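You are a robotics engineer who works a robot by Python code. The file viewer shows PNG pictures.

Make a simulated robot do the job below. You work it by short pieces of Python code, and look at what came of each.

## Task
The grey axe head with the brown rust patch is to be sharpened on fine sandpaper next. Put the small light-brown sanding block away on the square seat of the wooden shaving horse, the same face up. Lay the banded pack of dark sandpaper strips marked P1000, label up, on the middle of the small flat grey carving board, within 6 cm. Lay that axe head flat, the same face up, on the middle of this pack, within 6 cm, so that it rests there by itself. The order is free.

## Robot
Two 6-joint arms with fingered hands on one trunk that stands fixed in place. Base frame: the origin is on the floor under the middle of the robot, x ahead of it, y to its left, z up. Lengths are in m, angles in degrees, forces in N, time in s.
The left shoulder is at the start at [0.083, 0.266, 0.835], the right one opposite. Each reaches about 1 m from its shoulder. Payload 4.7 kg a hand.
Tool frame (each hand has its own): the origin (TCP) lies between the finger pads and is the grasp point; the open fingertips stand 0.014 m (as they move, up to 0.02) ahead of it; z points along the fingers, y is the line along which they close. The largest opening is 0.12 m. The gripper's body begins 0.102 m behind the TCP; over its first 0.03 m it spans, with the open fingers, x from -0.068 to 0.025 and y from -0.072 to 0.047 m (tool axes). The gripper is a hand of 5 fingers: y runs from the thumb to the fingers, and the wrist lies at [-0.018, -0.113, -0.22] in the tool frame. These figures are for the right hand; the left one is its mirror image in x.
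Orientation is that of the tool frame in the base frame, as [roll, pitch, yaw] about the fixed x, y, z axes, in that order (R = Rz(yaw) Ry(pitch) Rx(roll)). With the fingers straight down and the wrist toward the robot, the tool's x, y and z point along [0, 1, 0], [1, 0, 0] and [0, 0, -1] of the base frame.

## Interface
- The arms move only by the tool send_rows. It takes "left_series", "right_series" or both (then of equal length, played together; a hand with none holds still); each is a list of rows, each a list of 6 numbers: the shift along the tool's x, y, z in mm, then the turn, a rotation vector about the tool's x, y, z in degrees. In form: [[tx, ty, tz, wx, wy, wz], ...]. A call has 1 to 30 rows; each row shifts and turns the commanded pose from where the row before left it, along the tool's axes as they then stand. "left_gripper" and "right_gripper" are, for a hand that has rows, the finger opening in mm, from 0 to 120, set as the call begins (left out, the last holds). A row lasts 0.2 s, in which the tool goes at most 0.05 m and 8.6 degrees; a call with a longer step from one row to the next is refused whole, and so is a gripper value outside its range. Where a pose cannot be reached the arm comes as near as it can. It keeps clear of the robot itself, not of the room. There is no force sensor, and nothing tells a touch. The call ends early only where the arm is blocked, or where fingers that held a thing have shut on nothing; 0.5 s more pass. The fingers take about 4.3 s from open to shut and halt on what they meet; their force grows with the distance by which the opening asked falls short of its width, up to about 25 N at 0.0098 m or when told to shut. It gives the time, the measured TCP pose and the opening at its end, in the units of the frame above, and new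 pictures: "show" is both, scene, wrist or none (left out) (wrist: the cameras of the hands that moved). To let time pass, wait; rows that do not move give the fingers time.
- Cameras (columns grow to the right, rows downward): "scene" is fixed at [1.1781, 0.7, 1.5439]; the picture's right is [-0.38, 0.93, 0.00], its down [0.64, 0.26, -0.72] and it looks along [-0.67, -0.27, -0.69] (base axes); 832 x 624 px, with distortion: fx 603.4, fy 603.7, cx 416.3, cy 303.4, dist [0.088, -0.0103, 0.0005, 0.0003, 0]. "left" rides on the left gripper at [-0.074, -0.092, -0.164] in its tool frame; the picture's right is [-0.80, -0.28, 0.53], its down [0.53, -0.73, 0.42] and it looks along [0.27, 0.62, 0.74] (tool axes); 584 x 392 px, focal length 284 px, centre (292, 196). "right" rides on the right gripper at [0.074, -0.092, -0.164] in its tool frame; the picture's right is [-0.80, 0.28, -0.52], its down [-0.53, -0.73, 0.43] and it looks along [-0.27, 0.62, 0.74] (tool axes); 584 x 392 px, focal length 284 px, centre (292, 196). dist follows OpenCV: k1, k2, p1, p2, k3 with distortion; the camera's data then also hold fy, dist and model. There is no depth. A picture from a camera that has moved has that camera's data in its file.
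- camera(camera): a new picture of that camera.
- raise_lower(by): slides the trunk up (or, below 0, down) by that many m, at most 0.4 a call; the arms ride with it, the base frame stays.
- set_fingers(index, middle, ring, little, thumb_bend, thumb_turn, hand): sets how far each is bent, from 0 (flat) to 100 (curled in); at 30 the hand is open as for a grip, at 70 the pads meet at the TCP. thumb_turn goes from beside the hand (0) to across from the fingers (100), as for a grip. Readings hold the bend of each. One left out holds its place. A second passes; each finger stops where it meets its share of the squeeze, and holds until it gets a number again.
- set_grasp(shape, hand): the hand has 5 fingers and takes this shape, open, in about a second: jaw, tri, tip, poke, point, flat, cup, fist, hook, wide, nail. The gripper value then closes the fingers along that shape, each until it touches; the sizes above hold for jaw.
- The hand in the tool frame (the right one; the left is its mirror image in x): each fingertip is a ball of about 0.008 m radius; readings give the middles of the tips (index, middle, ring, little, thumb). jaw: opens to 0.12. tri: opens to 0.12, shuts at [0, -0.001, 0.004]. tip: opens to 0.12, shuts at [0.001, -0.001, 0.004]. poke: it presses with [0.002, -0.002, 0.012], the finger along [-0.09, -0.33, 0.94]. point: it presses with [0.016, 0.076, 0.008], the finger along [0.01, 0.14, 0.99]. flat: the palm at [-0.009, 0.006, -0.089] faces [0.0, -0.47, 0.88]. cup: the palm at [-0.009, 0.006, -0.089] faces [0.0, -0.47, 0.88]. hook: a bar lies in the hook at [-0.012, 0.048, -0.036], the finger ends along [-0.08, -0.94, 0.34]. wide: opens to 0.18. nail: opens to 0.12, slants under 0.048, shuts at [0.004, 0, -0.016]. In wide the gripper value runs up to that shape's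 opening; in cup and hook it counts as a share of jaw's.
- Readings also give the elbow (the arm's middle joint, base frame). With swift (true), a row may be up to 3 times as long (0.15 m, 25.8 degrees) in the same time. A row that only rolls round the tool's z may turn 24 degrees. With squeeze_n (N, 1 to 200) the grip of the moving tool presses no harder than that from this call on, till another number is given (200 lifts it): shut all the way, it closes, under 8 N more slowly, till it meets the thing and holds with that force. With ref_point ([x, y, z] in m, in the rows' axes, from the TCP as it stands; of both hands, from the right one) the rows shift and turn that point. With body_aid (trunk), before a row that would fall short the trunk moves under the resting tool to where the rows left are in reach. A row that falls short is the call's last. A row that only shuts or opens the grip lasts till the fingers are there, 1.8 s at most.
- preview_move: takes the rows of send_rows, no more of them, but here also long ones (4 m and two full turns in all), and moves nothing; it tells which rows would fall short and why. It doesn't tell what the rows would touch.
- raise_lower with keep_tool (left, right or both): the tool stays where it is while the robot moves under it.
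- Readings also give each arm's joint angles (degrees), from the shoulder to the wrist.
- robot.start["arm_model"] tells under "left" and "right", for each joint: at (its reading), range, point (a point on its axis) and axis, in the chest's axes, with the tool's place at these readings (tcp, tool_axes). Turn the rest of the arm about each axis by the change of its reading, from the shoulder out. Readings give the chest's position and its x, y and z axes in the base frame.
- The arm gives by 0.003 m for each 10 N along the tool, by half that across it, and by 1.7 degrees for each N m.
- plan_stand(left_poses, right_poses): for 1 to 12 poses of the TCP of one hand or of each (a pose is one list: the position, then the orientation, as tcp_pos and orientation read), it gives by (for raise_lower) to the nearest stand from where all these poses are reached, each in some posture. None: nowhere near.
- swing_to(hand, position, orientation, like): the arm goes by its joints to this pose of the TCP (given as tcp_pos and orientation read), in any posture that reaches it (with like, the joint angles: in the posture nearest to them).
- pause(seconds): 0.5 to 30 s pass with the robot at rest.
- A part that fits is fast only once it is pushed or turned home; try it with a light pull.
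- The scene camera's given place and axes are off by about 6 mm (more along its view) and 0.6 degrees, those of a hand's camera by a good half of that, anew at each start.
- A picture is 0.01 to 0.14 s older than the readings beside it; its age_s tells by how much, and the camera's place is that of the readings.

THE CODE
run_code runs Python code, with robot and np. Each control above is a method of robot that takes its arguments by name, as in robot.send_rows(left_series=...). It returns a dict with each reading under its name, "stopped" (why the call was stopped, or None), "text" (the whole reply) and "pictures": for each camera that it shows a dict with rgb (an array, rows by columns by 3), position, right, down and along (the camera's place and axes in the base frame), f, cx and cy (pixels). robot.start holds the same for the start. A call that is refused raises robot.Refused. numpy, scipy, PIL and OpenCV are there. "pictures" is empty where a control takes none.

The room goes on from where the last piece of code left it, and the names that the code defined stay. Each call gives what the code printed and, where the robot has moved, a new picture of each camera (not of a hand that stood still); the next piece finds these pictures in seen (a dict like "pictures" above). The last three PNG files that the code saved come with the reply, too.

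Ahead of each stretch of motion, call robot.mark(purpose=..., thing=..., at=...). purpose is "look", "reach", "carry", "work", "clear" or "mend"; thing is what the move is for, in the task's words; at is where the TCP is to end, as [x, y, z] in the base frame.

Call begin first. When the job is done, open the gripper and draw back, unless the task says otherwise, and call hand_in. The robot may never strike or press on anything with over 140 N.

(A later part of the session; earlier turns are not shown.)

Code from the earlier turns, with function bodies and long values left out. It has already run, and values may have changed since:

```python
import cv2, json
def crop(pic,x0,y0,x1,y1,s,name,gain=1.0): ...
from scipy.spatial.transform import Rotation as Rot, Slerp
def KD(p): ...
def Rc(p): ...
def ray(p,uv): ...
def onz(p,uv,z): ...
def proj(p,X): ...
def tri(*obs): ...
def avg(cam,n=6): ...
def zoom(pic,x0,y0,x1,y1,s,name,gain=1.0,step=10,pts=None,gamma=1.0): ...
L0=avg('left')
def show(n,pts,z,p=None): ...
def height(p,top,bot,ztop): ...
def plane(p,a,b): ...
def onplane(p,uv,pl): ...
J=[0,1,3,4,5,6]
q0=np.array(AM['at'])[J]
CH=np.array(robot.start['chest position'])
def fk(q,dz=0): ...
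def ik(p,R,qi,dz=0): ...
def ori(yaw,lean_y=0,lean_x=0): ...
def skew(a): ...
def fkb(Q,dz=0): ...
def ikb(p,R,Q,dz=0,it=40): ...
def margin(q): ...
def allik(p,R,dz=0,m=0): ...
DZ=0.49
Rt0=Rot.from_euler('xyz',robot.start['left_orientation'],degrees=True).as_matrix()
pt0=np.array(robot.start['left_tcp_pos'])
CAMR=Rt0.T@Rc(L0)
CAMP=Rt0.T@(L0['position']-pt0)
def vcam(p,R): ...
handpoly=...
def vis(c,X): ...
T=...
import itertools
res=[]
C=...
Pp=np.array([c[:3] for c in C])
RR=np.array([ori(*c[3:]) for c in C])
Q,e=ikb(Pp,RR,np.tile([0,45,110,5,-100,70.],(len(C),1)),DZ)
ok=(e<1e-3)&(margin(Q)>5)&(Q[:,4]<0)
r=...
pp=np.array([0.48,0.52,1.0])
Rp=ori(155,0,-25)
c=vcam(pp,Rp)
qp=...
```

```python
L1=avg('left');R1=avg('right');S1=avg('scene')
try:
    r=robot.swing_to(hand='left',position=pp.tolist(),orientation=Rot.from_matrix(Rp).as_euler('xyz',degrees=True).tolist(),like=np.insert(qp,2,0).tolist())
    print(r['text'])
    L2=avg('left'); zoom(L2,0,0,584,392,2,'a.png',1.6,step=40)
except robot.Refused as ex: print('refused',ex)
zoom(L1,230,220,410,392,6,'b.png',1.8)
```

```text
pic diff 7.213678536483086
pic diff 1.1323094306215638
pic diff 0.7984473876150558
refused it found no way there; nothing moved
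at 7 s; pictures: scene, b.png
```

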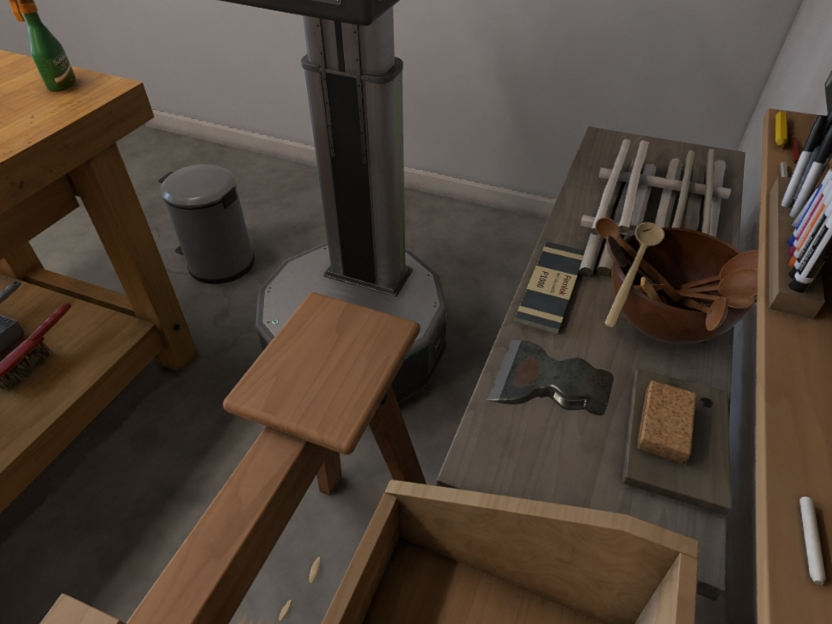

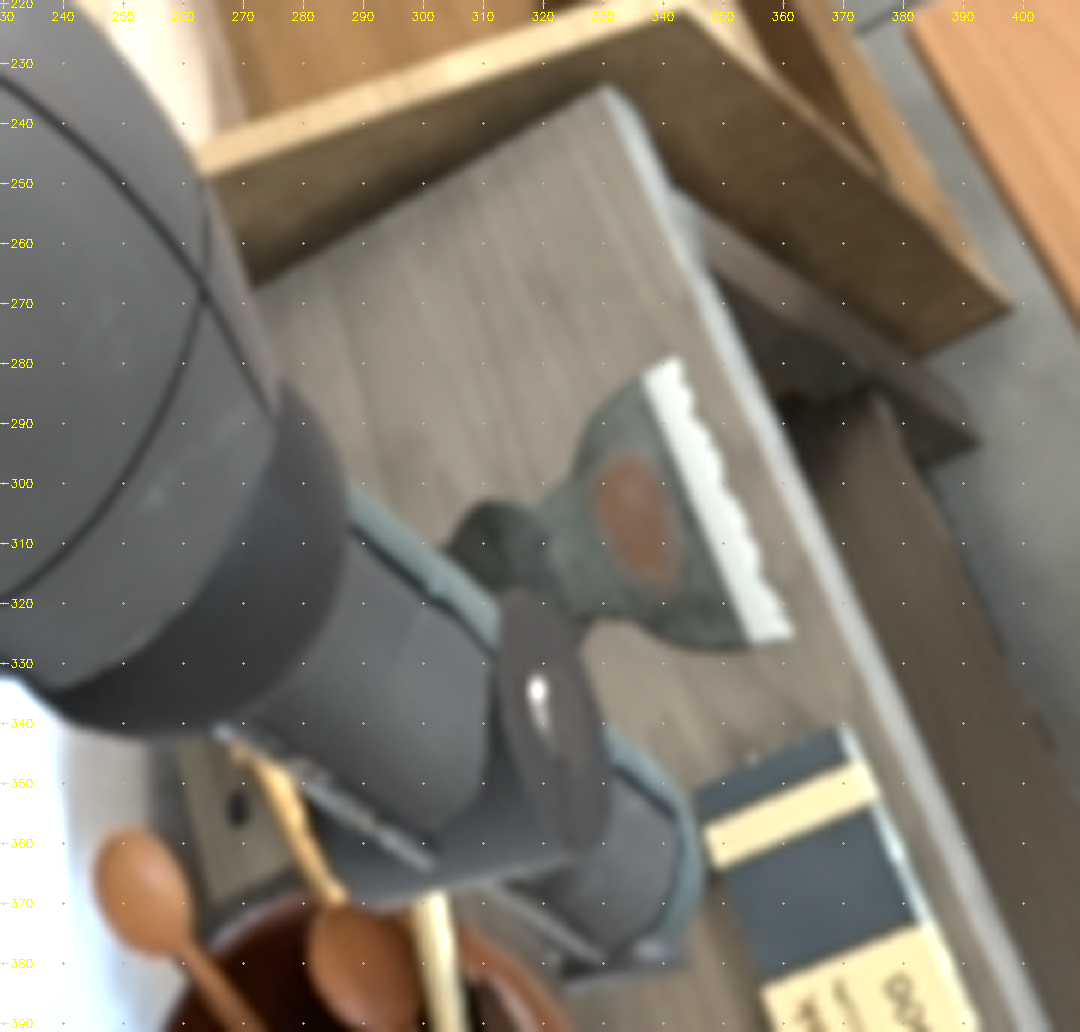

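```python
res=[]
C=list(itertools.product((0.40,0.44,0.48,0.52,0.56),(0.46,0.50,0.54,0.58),(0.93,0.97,1.01),(90,105,120,135,150),(-15,0,15),(-45,-30,-15,0)))
Pp=np.array([c[:3] for c in C]);RR=np.array([ori(*c[3:]) for c in C])
Q,e=ikb(Pp,RR,np.tile([0,45,110,5,-100,40.],(len(C),1)),DZ)
ok=(e<1e-3)&(margin(Q)>4)&(Q[:,4]<0)
for i in np.where(ok)[0]:
    c=vcam(Pp[i],RR[i]); v={k:vis(c,x) for k,x in T.items()}
    QQ=q0+np.linspace(0,1,31)[:,None]*(Q[i]-q0); a,B,P,_=fkb(QQ,DZ)
    d=a[-1]-a[0]; s=np.clip((a-a[0])@d/(d@d),0,1); dev=np.linalg.norm(a-a[0]-s[:,None]*d,axis=1).max()
    res.append((round(float(dev),3),C[i],Q[i].round(0),v))
res.sort(key=lambda r:r[0])
for r in res[:8]: print(r)
print()
for r in [r for r in res if min(r[3]['spoonh'],r[3]['axe'])>10][:20]: print(r)
```

```text
(0.164, (0.4, 0.46, 1.01, 90, -15, -15), array([-43.,  98., 137., -13., -27., 116.]), {'spoonh': -174, 'spoontip': -1, 'axe': -1, 'block': -7, 'pack': -114, 'stick': -210})
(0.165, (0.48, 0.46, 1.01, 90, -15, -45), array([-27.,  56., 131., -22., -24.,  89.]), {'spoonh': -597, 'spoontip': -11, 'axe': -43, 'block': -19, 'pack': -649, 'stick': -1135})
(0.166, (0.44, 0.46, 1.01, 90, -15, -45), array([-34.,  58., 134., -37., -24., 103.]), {'spoonh': -318, 'spoontip': 19, 'axe': -11, 'block': 4, 'pack': -410, 'stick': -658})
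(0.166, (0.48, 0.46, 0.97, 90, -15, -45), array([-26.,  49., 126., -21., -18.,  82.]), {'spoonh': -543, 'spoontip': -4, 'axe': -15, 'block': 3, 'pack': -596, 'stick': -1098})
(0.166, (0.52, 0.46, 1.01, 90, -15, -45), array([-20.,  53., 127., -10., -24.,  76.]), {'spoonh': -1397, 'spoontip': -52, 'axe': -82, 'block': -49, 'pack': -1153, 'stick': -2640})
(0.167, (0.4, 0.46, 1.01, 90, -15, -30), array([-42.,  79., 138., -28., -30., 111.]), {'spoonh': -186, 'spoontip': 17, 'axe': 18, 'block': 18, 'pack': -185, 'stick': -306})
(0.167, (0.44, 0.46, 0.97, 90, -15, -45), array([-33.,  51., 129., -36., -17.,  97.]), {'spoonh': -252, 'spoontip': 2, 'axe': 13, 'block': 18, 'pack': -361, 'stick': -608})
(0.167, (0.44, 0.5, 1.01, 90, -15, -30), array([-38.,  82., 130., -28., -24., 117.]), {'spoonh': -327, 'spoontip': 38, 'axe': 25, 'block': 33, 'pack': -279, 'stick': -457})

(0.187, (0.4, 0.5, 0.93, 135, 15, -30), array([-16.,  16., 139., -37., -79.,  33.]), {'spoonh': 37, 'spoontip': 11, 'axe': 68, 'block': 29, 'pack': 0, 'stick': -26})
(0.188, (0.4, 0.58, 1.01, 150, -15, -45), array([-20.,  32., 140., -44., -83.,  80.]), {'spoonh': 35, 'spoontip': 66, 'axe': 59, 'block': 73, 'pack': -116, 'stick': -92})
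(0.188, (0.44, 0.46, 0.93, 135, 15, -30), array([-10.,   5., 136., -43., -77.,  25.]), {'spoonh': 20, 'spoontip': -7, 'axe': 52, 'block': 22, 'pack': -23, 'stick': -46})
(0.188, (0.44, 0.54, 1.01, 150, -15, -45), array([-12.,  21., 138., -49., -80.,  69.]), {'spoonh': 37, 'spoontip': 35, 'axe': 34, 'block': 51, 'pack': -99, 'stick': -78})
(0.189, (0.4, 0.5, 0.93, 120, 0, -30), array([-27.,  36., 140., -19., -62.,  57.]), {'spoonh': 18, 'spoontip': -30, 'axe': 27, 'block': -18, 'pack': -40, 'stick': -81})
(0.189, (0.4, 0.54, 0.97, 150, 15, -45), array([-15.,  13., 135., -57., -76.,  41.]), {'spoonh': 19, 'spoontip': 77, 'axe': 136, 'block': 104, 'pack': -59, 'stick': -68})
(0.189, (0.44, 0.46, 0.97, 135, 0, -45), array([-18.,   5., 138., -49., -58.,  46.]), {'spoonh': 14, 'spoontip': -5, 'axe': 26, 'block': 15, 'pack': -82, 'stick': -97})
(0.19, (0.4, 0.54, 0.97, 150, 0, -45), array([-18.,  15., 137., -54., -75.,  58.]), {'spoonh': 13, 'spoontip': 73, 'axe': 103, 'block': 96, 'pack': -55, 'stick': -52})
(0.19, (0.44, 0.46, 0.97, 150, 0, -30), array([ -4.,   5., 140., -49., -90.,  39.]), {'spoonh': 12, 'spoontip': 14, 'axe': 72, 'block': 30, 'pack': 16, 'stick': 13})
(0.19, (0.44, 0.5, 1.01, 150, -15, -45), array([-11.,  10., 140., -55., -75.,  62.]), {'spoonh': 39, 'spoontip': 29, 'axe': 33, 'block': 49, 'pack': -61, 'stick': -47})
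(0.19, (0.44, 0.5, 1.01, 150, 0, -45), array([ -8.,   8., 139., -57., -77.,  45.]), {'spoonh': 22, 'spoontip': 47, 'axe': 63, 'block': 68, 'pack': -83, 'stick': -78})
(0.192, (0.4, 0.5, 0.93, 120, 0, -45), array([-32.,  25., 134., -43., -42.,  67.]), {'spoonh': 15, 'spoontip': -21, 'axe': 26, 'block': -11, 'pack': -82, 'stick': -126})
(0.192, (0.4, 0.5, 0.97, 135, -15, -45), array([-27.,  19., 140., -46., -58.,  74.]), {'spoonh': 13, 'spoontip': 14, 'axe': 37, 'block': 22, 'pack': -45, 'stick': -49})
(0.192, (0.4, 0.54, 0.97, 135, 0, -45), array([-25.,  26., 138., -43., -64.,  64.]), {'spoonh': 22, 'spoontip': 37, 'axe': 70, 'block': 50, 'pack': -94, 'stick': -110})
(0.192, (0.44, 0.5, 0.97, 150, 0, -30), array([ -5.,  16., 139., -41., -95.,  46.]), {'spoonh': 25, 'spoontip': 23, 'axe': 83, 'block': 38, 'pack': -7, 'stick': -7})
(0.193, (0.4, 0.46, 0.93, 135, 0, -45), array([-27.,   2., 135., -54., -48.,  54.]), {'spoonh': 23, 'spoontip': 9, 'axe': 54, 'block': 27, 'pack': -17, 'stick': -35})
(0.193, (0.44, 0.5, 0.97, 150, 0, -45), array([-12.,   6., 134., -60., -71.,  52.]), {'spoonh': 37, 'spoontip': 42, 'axe': 69, 'block': 69, 'pack': -55, 'stick': -53})
(0.194, (0.4, 0.46, 0.93, 135, 15, -45), array([-24.,  -1., 135., -57., -49.,  37.]), {'spoonh': 33, 'spoontip': 19, 'axe': 71, 'block': 44, 'pack': -34, 'stick': -62})
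(0.194, (0.44, 0.46, 1.01, 150, 0, -45), array([ -8.,  -4., 139., -63., -70.,  40.]), {'spoonh': 33, 'spoontip': 41, 'axe': 59, 'block': 64, 'pack': -54, 'stick': -52})
(0.194, (0.44, 0.5, 0.97, 150, 15, -45), array([ -9.,   4., 132., -63., -72.,  36.]), {'spoonh': 18, 'spoontip': 55, 'axe': 97, 'block': 89, 'pack': -69, 'stick': -75})
at 7 s; pictures: none, as the robot has not moved
```

```python
robot.mark(purpose="reach",thing="small light-brown sanding block",at=[0.578,0.836,0.828])
for c in [(0.44,0.5,0.97,150,0,-30),(0.44,0.5,1.01,150,0,-45),(0.44,0.54,1.01,150,-15,-45)]:
    pp=np.array(c[:3]);Rp=ori(*c[3:]); qp=ikb(pp,Rp,np.array([[0,45,110,5,-100,40.]]),DZ)[0][0]
    try:
        r=robot.swing_to(hand='left',position=pp.tolist(),orientation=Rot.from_matrix(Rp).as_euler('xyz',degrees=True).tolist(),like=np.insert(qp,2,0).tolist())
        print(c,r['text'])
        L2=avg('left'); zoom(L2,0,0,584,392,2,'a.png',1.6,step=40)
        break
    except robot.Refused as ex: print(c,'refused',ex)
```

```text
(0.44, 0.5, 0.97, 150, 0, -30) refused it found no way there; nothing moved
(0.44, 0.5, 1.01, 150, 0, -45) refused it found no way there; nothing moved
(0.44, 0.54, 1.01, 150, -15, -45) refused it found no way there; nothing moved
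at 7 s; pictures: scene
```

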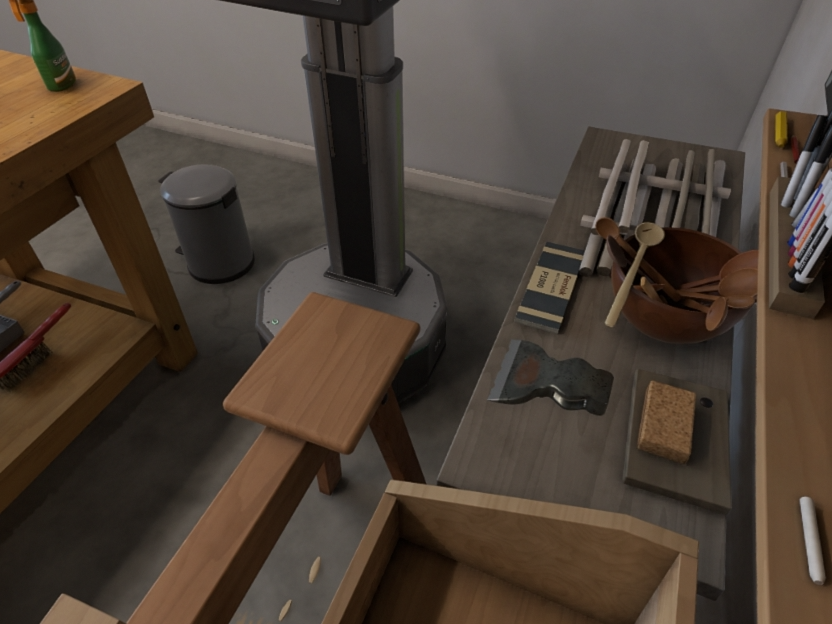

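```python
def pose(r): return np.array(r['left_tcp_pos']),Rot.from_euler('xyz',r['left_orientation'],degrees=True).as_matrix()
def rows_of(poses,p,R):
    out=[]
    for p2,R2 in poses:
        out.append([float(v) for v in np.r_[1000*R.T@(np.array(p2)-p),np.degrees(Rot.from_matrix(R.T@R2).as_rotvec())]]); p,R=np.array(p2),R2
    return out
pc,Rcur=pose(r)
for c in [(0.44,0.5,0.97,150,0,-30),(0.6,0.62,0.92,180,0,0),(0.5,0.5,1.0,90,0,0)]:
    o=robot.preview_move(left_series=rows_of([(c[:3],ori(*c[3:]))],pc,Rcur)); print(c,o['text'])
res=[]
C=list(itertools.product((0.40,0.48,0.56,0.64),(0.30,0.38,0.46,0.54),(0.95,1.02,1.1,1.2),(60,90,120,150,180),(-20,0,20),(-45,-30,-15,0)))
Pp=np.array([c[:3] for c in C]);RR=np.array([ori(*c[3:]) for c in C])
Q,e=ikb(Pp,RR,np.tile([0,45,110,5,-100,40.],(len(C),1)),DZ)
ok=(e<1e-3)&(margin(Q)>4)&(Q[:,4]<0)
for i in np.where(ok)[0]:
    ss=np.linspace(0,1,31)[:,None]
    QQ=q0+ss*(Q[i]-q0); a,B,P,_=fkb(QQ,DZ)
    d=a[-1]-a[0]; s=np.clip((a-a[0])@d/(d@d),0,1); dev=np.linalg.norm(a-a[0]-s[:,None]*d,axis=1).max()
    res.append((round(float(dev),3),round(float(np.linalg.norm(a-a[0]-ss*d,axis=1).max()),3),C[i],Q[i].round(0)))
for k in (0,1):
    res.sort(key=lambda r:r[k])
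    for x in res[:10]: print(x)
    print()
```

```text
Traceback (most recent call last):
  File "code15", line 8, in <module>
    pc,Rcur=pose(r)
            ~~~~^^^
  File "code15", line 2, in pose
    def pose(r): return np.array(r['left_tcp_pos']),Rot.from_euler('xyz',r['left_orientation'],degrees=True).as_matrix()
                                 ~^^^^^^^^^^^^^^^^
TypeError: tuple indices must be integers or slices, not str
at 7 s; pictures: none, as the robot has not moved
```

```python
st=robot.camera(camera='scene'); print(st.keys())
if 'left_tcp_pos' in st: pc,Rcur=pose(st)
else: pc,Rcur=np.array([0.3981,0.4147,1.4502]),Rot.from_euler('xyz',[-179.9,0.1,90],degrees=True).as_matrix()
for c in [(0.44,0.5,0.97,150,0,-30),(0.6,0.62,0.92,180,0,0),(0.5,0.5,1.0,90,0,0)]:
    o=robot.preview_move(left_series=rows_of([(c[:3],ori(*c[3:]))],pc,Rcur)); print(c,o['text'])
res=[]
C=list(itertools.product((0.40,0.48,0.56,0.64),(0.30,0.38,0.46,0.54),(0.95,1.02,1.1,1.2),(60,90,120,150,180),(-20,0,20),(-45,-30,-15,0)))
Pp=np.array([c[:3] for c in C]);RR=np.array([ori(*c[3:]) for c in C])
Q,e=ikb(Pp,RR,np.tile([0,45,110,5,-100,40.],(len(C),1)),DZ)
ok=(e<1e-3)&(margin(Q)>4)&(Q[:,4]<0)
for i in np.where(ok)[0]:
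    ss=np.linspace(0,1,31)[:,None]
    QQ=q0+ss*(Q[i]-q0); a,B,P,_=fkb(QQ,DZ)
    d=a[-1]-a[0]; s=np.clip((a-a[0])@d/(d@d),0,1); dev=np.linalg.norm(a-a[0]-s[:,None]*d,axis=1).max()
    res.append((round(float(dev),3),round(float(np.linalg.norm(a-a[0]-ss*d,axis=1).max()),3),C[i],Q[i].round(0)))
for k in (0,1):
    res.sort(key=lambda r:r[k])
    for x in res[:10]: print(x)
    print()
```

```text
dict_keys(['stopped', 'text', 'taken', 'pictures'])
(0.44, 0.5, 0.97, 150, 0, -30) left hand would fall short: row 1 (row 1: the arm can't take that pose from this posture; short by 0.435 m and 59.0 degrees; another posture of the arm reaches the last pose; with body_aid the robot looks for a place from which the rows are in reach)
left fingertips at the last pose, as now bent (base frame): [[0.476, 0.548, 1.004], [0.459, 0.559, 1.003], [0.44, 0.567, 1.008], [0.418, 0.565, 1.026], [0.41, 0.449, 0.936]]
(0.6, 0.62, 0.92, 180, 0, 0) left hand would fall short: row 1 (row 1: joint 2 at its end (1 is at the shoulder); short by 0.279 m and 42.0 degrees; another posture of the arm reaches the last pose; with body_aid the robot looks for a place from which the rows are in reach)
left fingertips at the last pose, as now bent (base frame): [[0.606, 0.687, 0.92], [0.586, 0.687, 0.919], [0.566, 0.688, 0.924], [0.548, 0.686, 0.945], [0.599, 0.55, 0.92]]
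(0.5, 0.5, 1.0, 90, 0, 0) left hand would fall short: row 1 (row 1: the arm can't take that pose from this posture; short by 0.415 m and 0.0 degrees; another posture of the arm reaches the last pose; with body_aid the robot looks for a place from which the rows are in reach)
left fingertips at the last pose, as now bent (base frame): [[0.567, 0.492, 0.999], [0.567, 0.512, 0.998], [0.568, 0.532, 1.003], [0.566, 0.55, 1.025], [0.43, 0.499, 1.0]]
(0.129, 0.131, (0.48, 0.38, 1.1, 60, 0, -45), array([-23.,  77., 134., -23.,  -7.,  91.]))
(0.134, 0.135, (0.4, 0.38, 1.02, 60, 20, -45), array([-37.,  62., 137., -51.,  -3.,  80.]))
(0.14, 0.146, (0.48, 0.38, 1.1, 60, 20, -45), array([-22.,  75., 139.,  -9., -13.,  55.]))
(0.143, 0.171, (0.4, 0.3, 0.95, 90, -20, -45), array([-35.,  12., 139.,  19., -22.,  15.]))
(0.149, 0.216, (0.4, 0.3, 0.95, 60, 20, -45), array([-31.,  31., 136.,  68., -22., -59.]))
(0.149, 0.195, (0.48, 0.3, 0.95, 90, -20, -45), array([-22.,  13., 134.,  13., -29.,  22.]))
(0.15, 0.194, (0.4, 0.3, 1.02, 60, -20, -45), array([-29.,  50., 138.,  68., -15.,  -3.]))
(0.15, 0.196, (0.48, 0.3, 0.95, 90, 20, -45), array([-22.,  -0., 137.,   7., -34., -26.]))
(0.151, 0.198, (0.48, 0.3, 0.95, 90, 0, -45), array([-22.,   7., 136.,   9., -33.,  -0.]))
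(0.152, 0.173, (0.4, 0.38, 1.02, 60, 0, -30), array([-33.,  77., 139.,  19., -13.,  44.]))

(0.129, 0.131, (0.48, 0.38, 1.1, 60, 0, -45), array([-23.,  77., 134., -23.,  -7.,  91.]))
(0.134, 0.135, (0.4, 0.38, 1.02, 60, 20, -45), array([-37.,  62., 137., -51.,  -3.,  80.]))
(0.14, 0.146, (0.48, 0.38, 1.1, 60, 20, -45), array([-22.,  75., 139.,  -9., -13.,  55.]))
(0.158, 0.16, (0.4, 0.46, 1.02, 60, 20, -30), array([-47.,  92., 135., -64., -22., 111.]))
(0.16, 0.16, (0.48, 0.46, 1.1, 60, 20, -45), array([-37.,  95., 128., -94., -25., 149.]))
(0.162, 0.169, (0.48, 0.46, 1.1, 90, -20, -45), array([-31.,  79., 139., -32., -37., 122.]))
(0.165, 0.17, (0.4, 0.46, 1.02, 90, -20, -30), array([-45.,  84., 137., -38., -29., 129.]))
(0.143, 0.171, (0.4, 0.3, 0.95, 90, -20, -45), array([-35.,  12., 139.,  19., -22.,  15.]))
(0.155, 0.171, (0.4, 0.38, 0.95, 90, -20, -45), array([-36.,  33., 134., -11., -15.,  61.]))
(0.152, 0.173, (0.4, 0.38, 1.02, 60, 0, -30), array([-33.,  77., 139.,  19., -13.,  44.]))
at 7 s; pictures: scene
```

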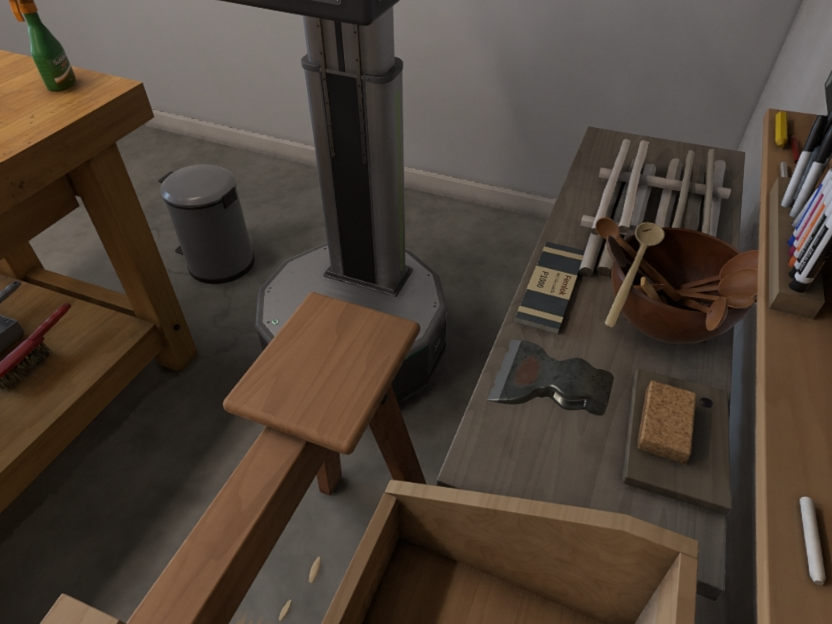

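```python
cand=[x for x in res if x[1]<0.2 and x[3][4]<-20 and x[2][2]>=1.0 and x[2][1]>=0.38 and margin(x[3])>5]
def cost(x):
    c=x[2]; return np.degrees(Rot.from_matrix(ori(*c[3:]).T@ori(170,0,-10)).magnitude())+200*np.linalg.norm(np.array(c[:3])-[0.5,0.54,0.98])
cand.sort(key=cost); print(len(cand))
moved=False
for x in cand[:25]:
    c=x[2]; pp=np.array(c[:3]);Rp=ori(*c[3:])
    try:
        st=robot.swing_to(hand='left',position=pp.tolist(),orientation=Rot.from_matrix(Rp).as_euler('xyz',degrees=True).tolist(),like=np.insert(x[3],2,0).tolist())
        print(x,st['text']); moved=True
        L2=avg('left'); zoom(L2,0,0,584,392,2,'a.png',1.6,step=40)
        break
    except robot.Refused as ex: print(x,'refused',ex)
```

```text
17
(0.175, 0.191, (0.48, 0.54, 1.02, 90, 0, -45), array([-32.,  70., 125., -45., -25., 109.])) time: 16.3
left_tcp_pos: [0.4803, 0.5403, 1.0214]
left_orientation: [135.0, 0.0, 89.9]
left_width: 0.1197
left_shape: jaw
left_bend: [30.0, 30.0, 30.0, 30.0, 30.0, 97.0]
left_fingertips: [[-0.0066, 0.0678, 0.0043], [0.0123, 0.0678, 0.0046], [0.033, 0.0692, 0.0004], [0.0511, 0.0669, -0.0215], [0.0002, -0.0694, 0.0023]]
left_joint angles: [-32.2, 70.1, 0.0, 125.9, -45.7, -25.5, 109.3]
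left_elbow: [-0.0513, 0.6607, 1.2007]
right_tcp_pos: [0.7073, 0.0662, 1.5813]
right_orientation: [-179.9, 0.1, 90.0]
right_width: 0.1198
right_shape: jaw
right_bend: [30.0, 30.0, 30.0, 30.0, 30.0, 97.0]
right_fingertips: [[0.0069, 0.069, 0.0043], [-0.013, 0.0678, 0.0047], [-0.0327, 0.0695, 0.0008], [-0.0514, 0.0673, -0.022], [-0.0001, -0.0692, 0.0034]]
right_joint angles: [120.4, 4.6, 0.0, 35.7, 12.8, -114.4, 28.7]
right_elbow: [0.4312, -0.0988, 1.5554]
trunk travel left (down, up): [-0.798, 0.142]
chest position: [0.0042, 0.0042, 1.3203]
chest axes: [[1.0, 0.0, -0.0029], [0.0, 1.0, -0.0028], [0.0029, 0.0028, 1.0]]
pic diff 4.748715753424658
at 16 s; pictures: scene, left, a.png
```

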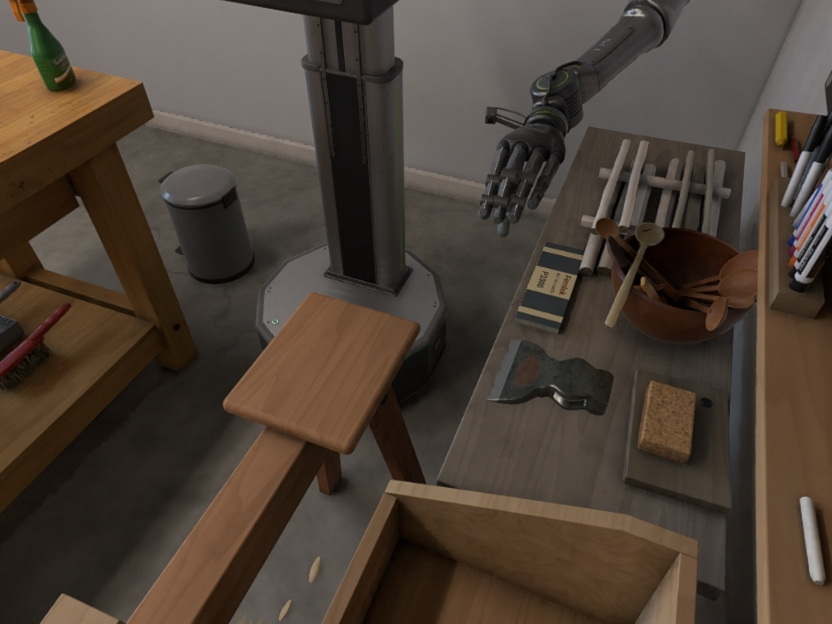

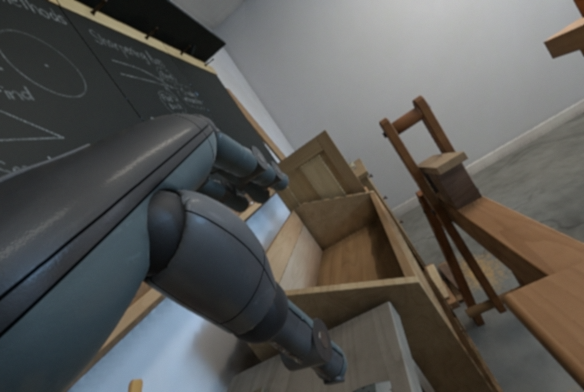

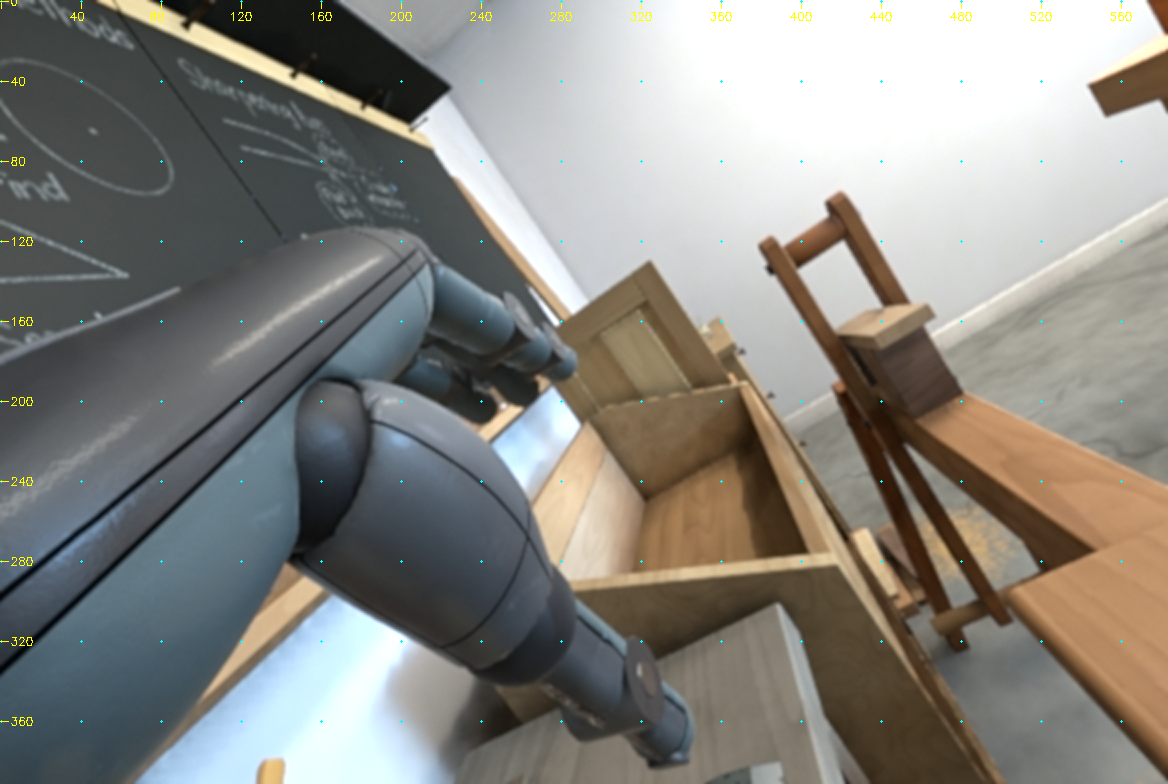

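```python
from scipy.interpolate import CubicSpline, PchipInterpolator
def qof(st): return np.array(st['left_joint angles'])[J]
def handsph(w=0.12):
    h=w/2+0.008; S=[]
    for x,dz in [(-0.008,0),(0.013,0),(0.033,-0.004),(0.054,-0.02)]:
        pts=np.array([[x,0.025,-0.087],[x,0.035+0.4*h,-0.045+dz/2],[x,0.02+0.78*h,-0.018+dz],[x,h,0.008+dz]])
        for a,b in zip(pts[:-1],pts[1:]):
            for s in (0.33,0.66,1): S.append(np.r_[a+(b-a)*s,0.0105])
    for x in (-0.003,0.02,0.046):
        S+= [[x,0.022,-0.105,0.024],[x,-0.005,-0.122,0.025],[x,-0.03,-0.14,0.026]]
    S+=[[0.018,-0.065,-0.17,0.036],[0.018,-0.113,-0.22,0.045],[0,-0.03,-0.11,0.024],[0,-0.03-0.3*h,-0.07,0.02],[0,-0.02-0.7*h,-0.03,0.012],[0,-h,0.006,0.01],[-0.078,-0.1,-0.175,0.03]]
    return np.array(S,float)
def seg(a,b,r,n=25): return np.c_[np.linspace(a,b,n),np.full(n,r)]
ang=np.linspace(0,2*np.pi,60)
OBS={'spoon':seg([0.497,0.728,0.905],[0.27,0.754,0.914],0.007),'spoonh':np.array([[0.297,0.686,0.93,0.02],[0.326,0.70,0.925,0.012],[0.265,0.754,0.914,0.028],[0.46,0.86,0.93,0.025]]),
     'bowl':np.c_[0.30+0.115*np.cos(ang),0.815+0.112*np.sin(ang),np.full(60,0.892),np.full(60,0.005)]}
BOX={'ledge':([-0.1,0.878,1.008],[1.6,1.05,1.04]),'markers':([0.25,0.885,1.04],[0.58,1.05,1.2]),'bin':([0.783,0.5,0],[1.4,0.93,0.93])}
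def clear(p,R,w):
    S=handsph(w);X=S[:,:3]@R.T+p;o={}
    for k,O in OBS.items(): o[k]=(np.linalg.norm(X[:,None]-O[None,:,:3],axis=2)-S[:,3:4]-O[None,:,3]).min()
    for k,(a,b) in BOX.items(): o[k]=(np.linalg.norm(X-np.clip(X,a,b),axis=1)-S[:,3]).min()
    return o
def bez(ctrl,s):
    c=np.array(ctrl,float)[None].repeat(len(s),0);s=np.asarray(s)[:,None,None]
    while c.shape[1]>1: c=c[:,:-1]*(1-s)+c[:,1:]*s
    return c[:,0]
def bspl(ctrl,s,k=3):
    from scipy.interpolate import BSpline
    c=np.array(ctrl,float);k=min(k,len(c)-1);t=np.r_[np.zeros(k),np.linspace(0,1,len(c)-k+1),np.ones(k)]
    return BSpline(t,c,k)(s)
def path(ctrl,vmax=0.035,wmax=7.0,k=2,nmin=3):
    # control rows: x,y,z,yaw,lean_y,lean_x ; eased B-spline
    D=bspl(ctrl,np.linspace(0,1,400),k); Rs=Rot.from_matrix([ori(*d[3:]) for d in D])
    dl=np.maximum(np.linalg.norm(np.diff(D[:,:3],axis=0),axis=1)/vmax,np.degrees((Rs[:-1].inv()*Rs[1:]).magnitude())/wmax)
    L=np.r_[0,np.cumsum(dl)]; n=nmin
    while True:
        i=np.arange(n)+.5; v=np.minimum(1,np.minimum(i/2.5,(n-i)/3.5))
        if v.sum()>=L[-1]: break
        n+=1
    u=np.cumsum(v)/v.sum()*L[-1]
    return np.array([np.interp(u,L,D[:,j]) for j in range(6)]).T
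def check(W,w=0.12,view=None,every=1):
    q=qof(st)[None]; dz=st['chest position'][2]-CH[2]
    for i,c in enumerate(W):
        R=ori(*c[3:]); q2,e=ikb(c[:3],R,q,dz); cl=clear(c[:3],R,w); kk=min(cl,key=cl.get)
        if i%every==0 or i==len(W)-1: print(i,c[:3].round(3),c[3:].round(0),q2[0].round(0),'m%d e%.3f dq%d'%(margin(q2[0]),e[0],np.abs(q2-q).max()),kk,round(cl[kk],3),[vis(vcam(c[:3],R),T[v]) for v in view] if view else '')
        q=q2
cmd=np.array([0.48,0.54,1.02,90,0,-45.])
W=path([cmd,[0.50,0.56,0.98,150,0,-25],[0.62,0.62,0.91,180,0,0],[0.62,0.78,0.875,180,0,0]])
check(W,0.12,['spoonh','spoontip','axe','block','pack','stick'])
```

```text
0 [0.48  0.54  1.019] [ 91.   0. -45.] [-31.  69. 126. -42. -26. 105.] m18 e0.000 dq3 spoonh 0.154 [-818, -36, -53, -48, -848, -1691]
1 [0.482 0.542 1.017] [ 95.   0. -43.] [-30.  67. 128. -32. -31.  95.] m16 e0.000 dq9 spoonh 0.162 [-668, -20, -38, -28, -732, -1270]
2 [0.484 0.544 1.012] [101.   0. -41.] [-27.  64. 130. -22. -39.  83.] m13 e0.000 dq12 spoonh 0.17 [-496, 4, -14, 2, -584, -868]
3 [0.487 0.546 1.008] [108.   0. -39.] [-23.  60. 132. -16. -49.  75.] m11 e0.000 dq9 spoon 0.177 [-379, 27, 2, 24, -473, -635]
4 [0.491 0.549 1.003] [114.   0. -37.] [-19.  55. 134. -12. -58.  69.] m10 e0.000 dq9 spoon 0.168 [-293, 6, -16, -1, -387, -482]
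5 [0.494 0.552 0.998] [120.   0. -34.] [-15.  51. 134. -11. -68.  65.] m9 e0.000 dq9 spoon 0.159 [-226, -12, -8, -24, -317, -372]
6 [0.499 0.555 0.993] [126.   0. -32.] [-10.  46. 134. -11. -76.  62.] m10 e0.000 dq8 spoon 0.149 [-174, -29, 4, -14, -260, -290]
7 [0.504 0.559 0.987] [132.   0. -30.] [ -6.  43. 132. -13. -84.  60.] m11 e0.000 dq7 spoon 0.138 [-130, -28, 16, 0, -213, -226]
8 [0.51  0.562 0.981] [139.   0. -27.] [ -2.  40. 130. -14. -91.  59.] m13 e0.000 dq6 spoon 0.127 [-94, -21, 26, 10, -172, -173]
9 [0.517 0.567 0.975] [145.   0. -24.] [  2.  38. 127. -16. -97.  59.] m16 e0.000 dq6 spoon 0.116 [-63, -16, 34, 20, -137, -130]
10 [0.525 0.572 0.968] [151.   0. -21.] [   6.   36.  123.  -16. -102.   60.] m12 e0.000 dq5 spoon 0.105 [-36, -13, 40, 29, -106, -93]
11 [0.536 0.578 0.96 ] [157.   0. -18.] [   9.   36.  119.  -16. -106.   63.] m8 e0.000 dq4 spoon 0.094 [-14, -13, 43, 20, -80, -62]
12 [0.55  0.585 0.951] [162.   0. -15.] [  13.   36.  113.  -14. -109.   66.] m5 e0.000 dq5 spoon 0.083 [2, -18, 42, 9, -58, -37]
13 [0.569 0.596 0.939] [167.   0. -11.] [  17.   36.  105.  -11. -110.   70.] m4 e0.000 dq7 spoon 0.071 [-2, -31, 31, -4, -43, -18]
14 [0.589 0.617 0.925] [172.   0.  -6.] [  20.   38.   96.   -6. -109.   75.] m5 e0.000 dq8 spoon 0.055 [-10, -49, 17, -10, -40, -10]
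15 [0.602 0.645 0.913] [176.   0.  -4.] [  23.   40.   88.   -2. -106.   77.] m9 e0.000 dq8 spoon 0.045 [-6, -51, 2, -15, -52, -16]
16 [0.611 0.675 0.902] [178.   0.  -2.] [  24.   42.   81.    2. -102.   79.] m13 e0.000 dq7 spoon 0.048 [-34, -25, -16, -16, -75, -32]
17 [0.616 0.706 0.893] [179.   0.  -1.] [ 26.  44.  73.   4. -97.  78.] m18 e0.000 dq7 spoon 0.064 [-75, 6, -8, -6, -109, -58]
18 [0.619 0.738 0.885] [180.   0.  -0.] [ 27.  45.  66.   5. -92.  77.] m23 e0.000 dq7 spoonh 0.081 [-129, 37, 5, 4, -153, -92]
19 [0.62  0.761 0.879] [180.   0.  -0.] [ 29.  46.  61.   6. -88.  76.] m27 e0.000 dq5 ledge 0.074 [-179, 18, -28, 0, -193, -122]
20 [0.62  0.775 0.876] [180.   0.  -0.] [ 29.  47.  58.   6. -85.  75.] m29 e0.000 dq3 ledge 0.061 [-214, -6, -52, -3, -221, -142]
21 [0.62  0.78  0.875] [180.   0.   0.] [ 30.  47.  56.   7. -84.  75.] m30 e0.000 dq1 ledge 0.057 [-227, -15, -60, -4, -231, -150]
at 16 s; pictures: none, as the robot has not moved
```

```python
res=[]
C=list(itertools.product((0.50,0.52,0.54),(0.54,0.56,0.58),(0.92,0.94,0.96),(165,172,180),(-16,-8,0),(-30,-22,-15,-8)))
Pp=np.array([c[:3] for c in C]);RR=np.array([ori(*c[3:]) for c in C])
Q,e=ikb(Pp,RR,np.tile([0,45,110,5,-100,70.],(len(C),1)),DZ)
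ok=(e<1e-3)&(margin(Q)>4)&(Q[:,4]<0)
for i in np.where(ok)[0]:
    c=vcam(Pp[i],RR[i]); v={k:vis(c,x) for k,x in T.items()}
    res.append((min(v['spoonh'],v['axe'],v['block'],v['spoontip']),C[i],Q[i].round(0),v))
res.sort(key=lambda x:-x[0])
for x in res[:20]: print(x)
```

```text
(35, (0.5, 0.58, 0.96, 165, 0, -30), array([   6.,   26.,  121.,  -40., -104.,   60.]), {'spoonh': 35, 'spoontip': 35, 'axe': 72, 'block': 61, 'pack': -61, 'stick': -37})
(35, (0.5, 0.58, 0.96, 172, 0, -30), array([   9.,   24.,  117.,  -45., -108.,   61.]), {'spoonh': 35, 'spoontip': 42, 'axe': 82, 'block': 72, 'pack': -35, 'stick': -8})
(32, (0.5, 0.56, 0.96, 165, 0, -30), array([   6.,   22.,  122.,  -44., -104.,   58.]), {'spoonh': 32, 'spoontip': 34, 'axe': 74, 'block': 56, 'pack': -41, 'stick': -20})
(29, (0.5, 0.54, 0.96, 165, 0, -30), array([   7.,   19.,  122.,  -47., -103.,   55.]), {'spoonh': 29, 'spoontip': 29, 'axe': 75, 'block': 51, 'pack': -22, 'stick': -5})
(29, (0.52, 0.58, 0.96, 172, 0, -30), array([  11.,   24.,  114.,  -45., -107.,   62.]), {'spoonh': 29, 'spoontip': 34, 'axe': 66, 'block': 66, 'pack': -43, 'stick': -15})
(27, (0.52, 0.56, 0.96, 172, 0, -30), array([  12.,   21.,  115.,  -49., -107.,   60.]), {'spoonh': 27, 'spoontip': 34, 'axe': 69, 'block': 61, 'pack': -24, 'stick': 0})
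(23, (0.52, 0.54, 0.96, 172, 0, -30), array([  12.,   17.,  116.,  -52., -107.,   58.]), {'spoonh': 23, 'spoontip': 29, 'axe': 73, 'block': 57, 'pack': -7, 'stick': 13})
(22, (0.5, 0.56, 0.96, 172, 0, -30), array([   9.,   21.,  118.,  -49., -108.,   59.]), {'spoonh': 22, 'spoontip': 36, 'axe': 85, 'block': 68, 'pack': -16, 'stick': 6})
(21, (0.54, 0.54, 0.96, 172, 0, -30), array([  14.,   17.,  112.,  -52., -106.,   59.]), {'spoonh': 21, 'spoontip': 22, 'axe': 58, 'block': 51, 'pack': -15, 'stick': 6})
(21, (0.54, 0.56, 0.96, 172, 0, -30), array([  14.,   20.,  112.,  -48., -106.,   60.]), {'spoonh': 22, 'spoontip': 21, 'axe': 54, 'block': 56, 'pack': -32, 'stick': -7})
(20, (0.52, 0.54, 0.96, 165, 0, -30), array([   9.,   18.,  119.,  -47., -102.,   56.]), {'spoonh': 24, 'spoontip': 20, 'axe': 61, 'block': 47, 'pack': -33, 'stick': -14})
(20, (0.52, 0.56, 0.96, 165, 0, -30), array([   9.,   22.,  118.,  -44., -103.,   58.]), {'spoonh': 27, 'spoontip': 20, 'axe': 58, 'block': 52, 'pack': -52, 'stick': -30})
(20, (0.52, 0.58, 0.96, 165, 0, -30), array([   8.,   26.,  118.,  -40., -103.,   60.]), {'spoonh': 26, 'spoontip': 20, 'axe': 56, 'block': 58, 'pack': -73, 'stick': -47})
(19, (0.54, 0.58, 0.96, 172, 0, -30), array([  13.,   24.,  111.,  -45., -106.,   62.]), {'spoonh': 24, 'spoontip': 19, 'axe': 50, 'block': 61, 'pack': -52, 'stick': -23})
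(18, (0.5, 0.58, 0.94, 172, 0, -30), array([   8.,   23.,  115.,  -45., -106.,   63.]), {'spoonh': 18, 'spoontip': 28, 'axe': 84, 'block': 64, 'pack': -26, 'stick': 0})
(17, (0.5, 0.56, 0.94, 172, 0, -30), array([   8.,   20.,  116.,  -49., -105.,   61.]), {'spoonh': 17, 'spoontip': 22, 'axe': 87, 'block': 60, 'pack': -8, 'stick': 14})
(17, (0.5, 0.58, 0.94, 165, 0, -30), array([   5.,   25.,  118.,  -41., -101.,   62.]), {'spoonh': 17, 'spoontip': 26, 'axe': 75, 'block': 51, 'pack': -53, 'stick': -29})
(16, (0.52, 0.56, 0.96, 165, 0, -22), array([  11.,   28.,  119.,  -32., -111.,   60.]), {'spoonh': 20, 'spoontip': 16, 'axe': 66, 'block': 30, 'pack': -28, 'stick': -8})
(16, (0.52, 0.58, 0.96, 165, 0, -22), array([  10.,   31.,  118.,  -28., -110.,   63.]), {'spoonh': 25, 'spoontip': 16, 'axe': 64, 'block': 35, 'pack': -47, 'stick': -24})
(15, (0.5, 0.56, 0.94, 165, 0, -30), array([   5.,   21.,  119.,  -44., -101.,   60.]), {'spoonh': 15, 'spoontip': 20, 'axe': 76, 'block': 46, 'pack': -32, 'stick': -12})
at 16 s; pictures: none, as the robot has not moved
```

```python
def go(W,grip=None,squeeze=None,verbose=True):
    global st,cmd
    rows=rows_of([(c[:3],ori(*c[3:])) for c in W],cmd[:3],ori(*cmd[3:]))
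    o=robot.preview_move(left_series=rows[:30])
    if 'fall short' in o['text']: print(o['text']); raise RuntimeError('preview short')
    for k in range(0,len(rows),30):
        kw={}
        if grip is not None and k==0: kw['left_gripper']=grip
        if squeeze is not None: kw['squeeze_n']=squeeze
        st=robot.send_rows(left_series=rows[k:k+30],**kw)
        if st['stopped']: print(st['text']); raise RuntimeError('stopped')
    cmd=np.array(W[-1],float)
    if verbose: report()
def report():
    p,R=pose(st)
    print('t',st['time'],'cmd',cmd,'pos',p,'err mm',(1000*(p-cmd[:3])).round(1),'rot err',np.degrees(Rot.from_matrix(R@ori(*cmd[3:]).T).as_rotvec()).round(2),'w',st['left_width'],'bend',st['left_bend'],'q',qof(st),'chest',st['chest position'])
def tips():
    p,R=pose(st); return np.array(st['left_fingertips'])@R.T+p
W=path([cmd,[0.49,0.545,0.99,130,0,-38],[0.51,0.56,0.96,171,0,-29]],wmax=8)
check(W,0.12,every=3)
go(W,grip=90)
print(st['text'])
L3=avg('left'); zoom(L3,0,0,584,392,2,'a.png',1.5,step=40)
```

```text
0 [0.48  0.54  1.019] [ 91.   0. -45.] [-31.  69. 126. -42. -26. 105.] m18 e0.000 dq4 spoonh 0.154 
3 [0.486 0.543 1.005] [111.   0. -41.] [-22.  54. 133. -20. -51.  73.] m10 e0.000 dq9 spoonh 0.176 
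6 [0.493 0.548 0.988] [132.   0. -37.] [-10.  36. 134. -25. -77.  58.] m10 e0.000 dq7 spoon 0.152 
9 [0.502 0.554 0.972] [154.   0. -33.] [  2.  24. 127. -39. -96.  55.] m17 e0.000 dq5 spoon 0.128 
12 [0.509 0.56  0.961] [170.   0. -29.] [  10.   22.  118.  -46. -107.   59.] m7 e0.000 dq2 spoon 0.115 
13 [0.51 0.56 0.96] [171.   0. -29.] [  10.   21.  117.  -46. -108.   59.] m6 e0.000 dq0 spoon 0.114 
t 19.5 cmd [  0.51   0.56   0.96 171.     0.   -29.  ] pos [0.5102 0.5593 0.9609] err mm [ 0.2 -0.7  0.9] rot err [-0.3   0.05 -0.1 ] w 0.0897 bend [40.0, 40.0, 40.0, 40.0, 40.0, 99.0] q [   9.9   21.4  118.4  -46.5 -108.6   58.8] chest [0.0051, 0.0022, 1.3224]
time: 19.5
left_tcp_pos: [0.5102, 0.5593, 0.9609]
left_orientation: [151.3, 0.0, 170.9]
left_width: 0.0897
left_shape: jaw
left_bend: [40.0, 40.0, 40.0, 40.0, 40.0, 99.0]
left_fingertips: [[-0.0068, 0.054, 0.0037], [0.0134, 0.0532, 0.0048], [0.0332, 0.0536, 0.0], [0.0516, 0.0557, -0.016], [-0.0003, -0.0551, 0.0044]]
left_joint angles: [9.9, 21.4, 0.0, 118.4, -46.5, -108.6, 58.8]
left_elbow: [0.1778, 0.4194, 0.9369]
right_tcp_pos: [0.7074, 0.0664, 1.5813]
right_orientation: [-179.9, 0.1, 90.0]
right_width: 0.1198
right_shape: jaw
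right_bend: [30.0, 30.0, 30.0, 30.0, 30.0, 97.0]
right_fingertips: [[0.0069, 0.069, 0.0043], [-0.013, 0.0678, 0.0047], [-0.0327, 0.0695, 0.0008], [-0.0514, 0.0673, -0.022], [-0.0001, -0.0692, 0.0034]]
right_joint angles: [120.5, 4.5, 0.0, 35.8, 12.7, -114.6, 28.8]
right_elbow: [0.4325, -0.0935, 1.5563]
left joints allow a turn about the tool's z of: [180.0, -10.0]
trunk travel left (down, up): [-0.798, 0.142]
chest position: [0.0051, 0.0022, 1.3224]
chest axes: [[1.0, 0.0, -0.004], [0.0, 1.0, -0.002], [0.004, 0.002, 1.0]]
pic diff 0.8396599221880533
at 19 s; pictures: scene, left, a.png
```

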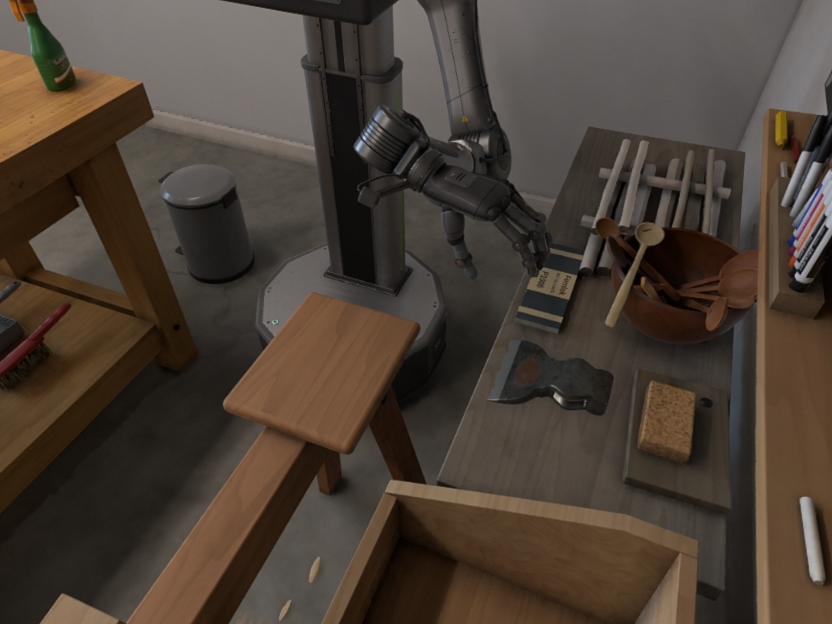

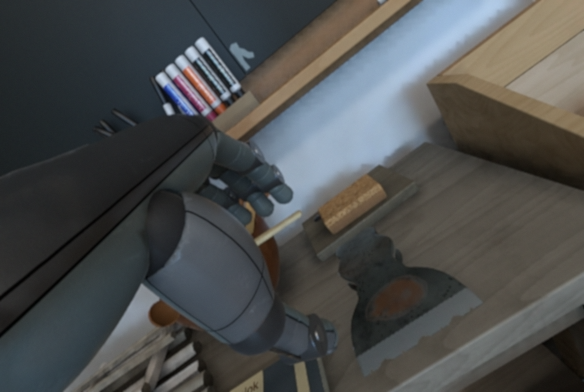

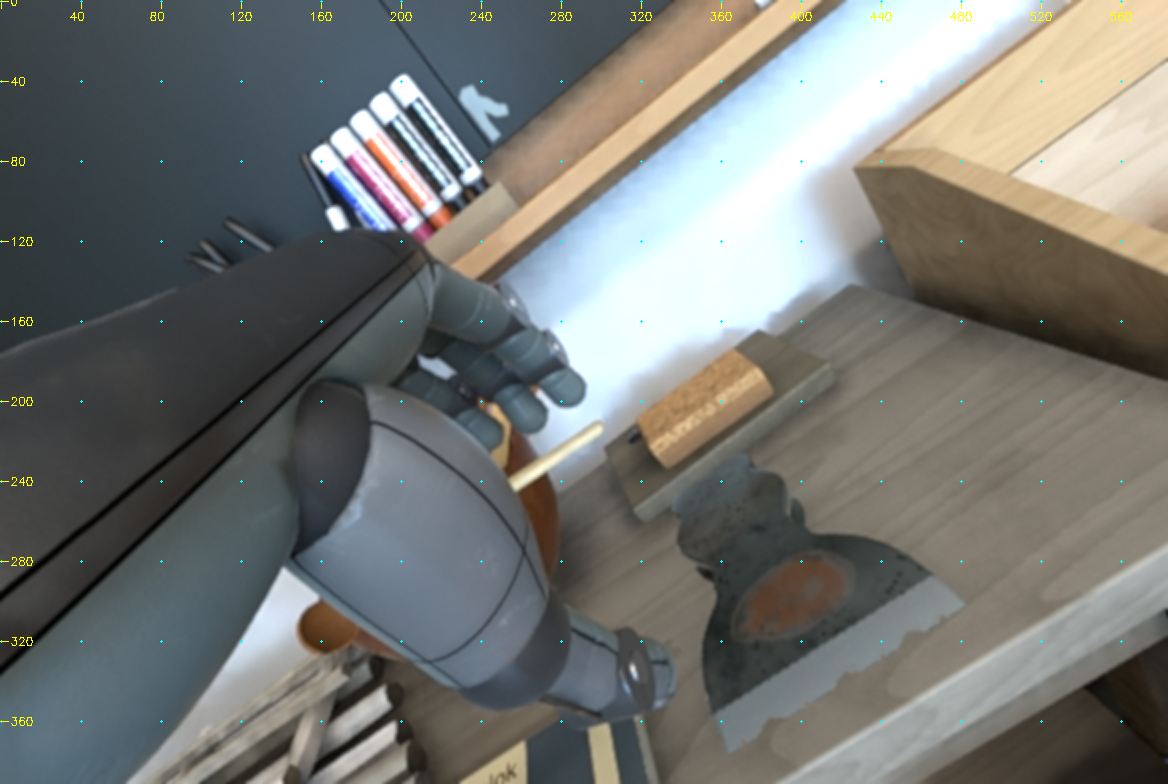

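```python
S3=avg('scene')
zoom(L3,285,135,445,270,7,'a.png',1.7)
zoom(L3,320,215,500,392,6,'b.png',2.0)
zoom(L3,135,285,345,392,6,'c.png',1.8)
```

```text
pic diff 0.7985449796597633
at 19 s; pictures: a.png, b.png, c.png
```

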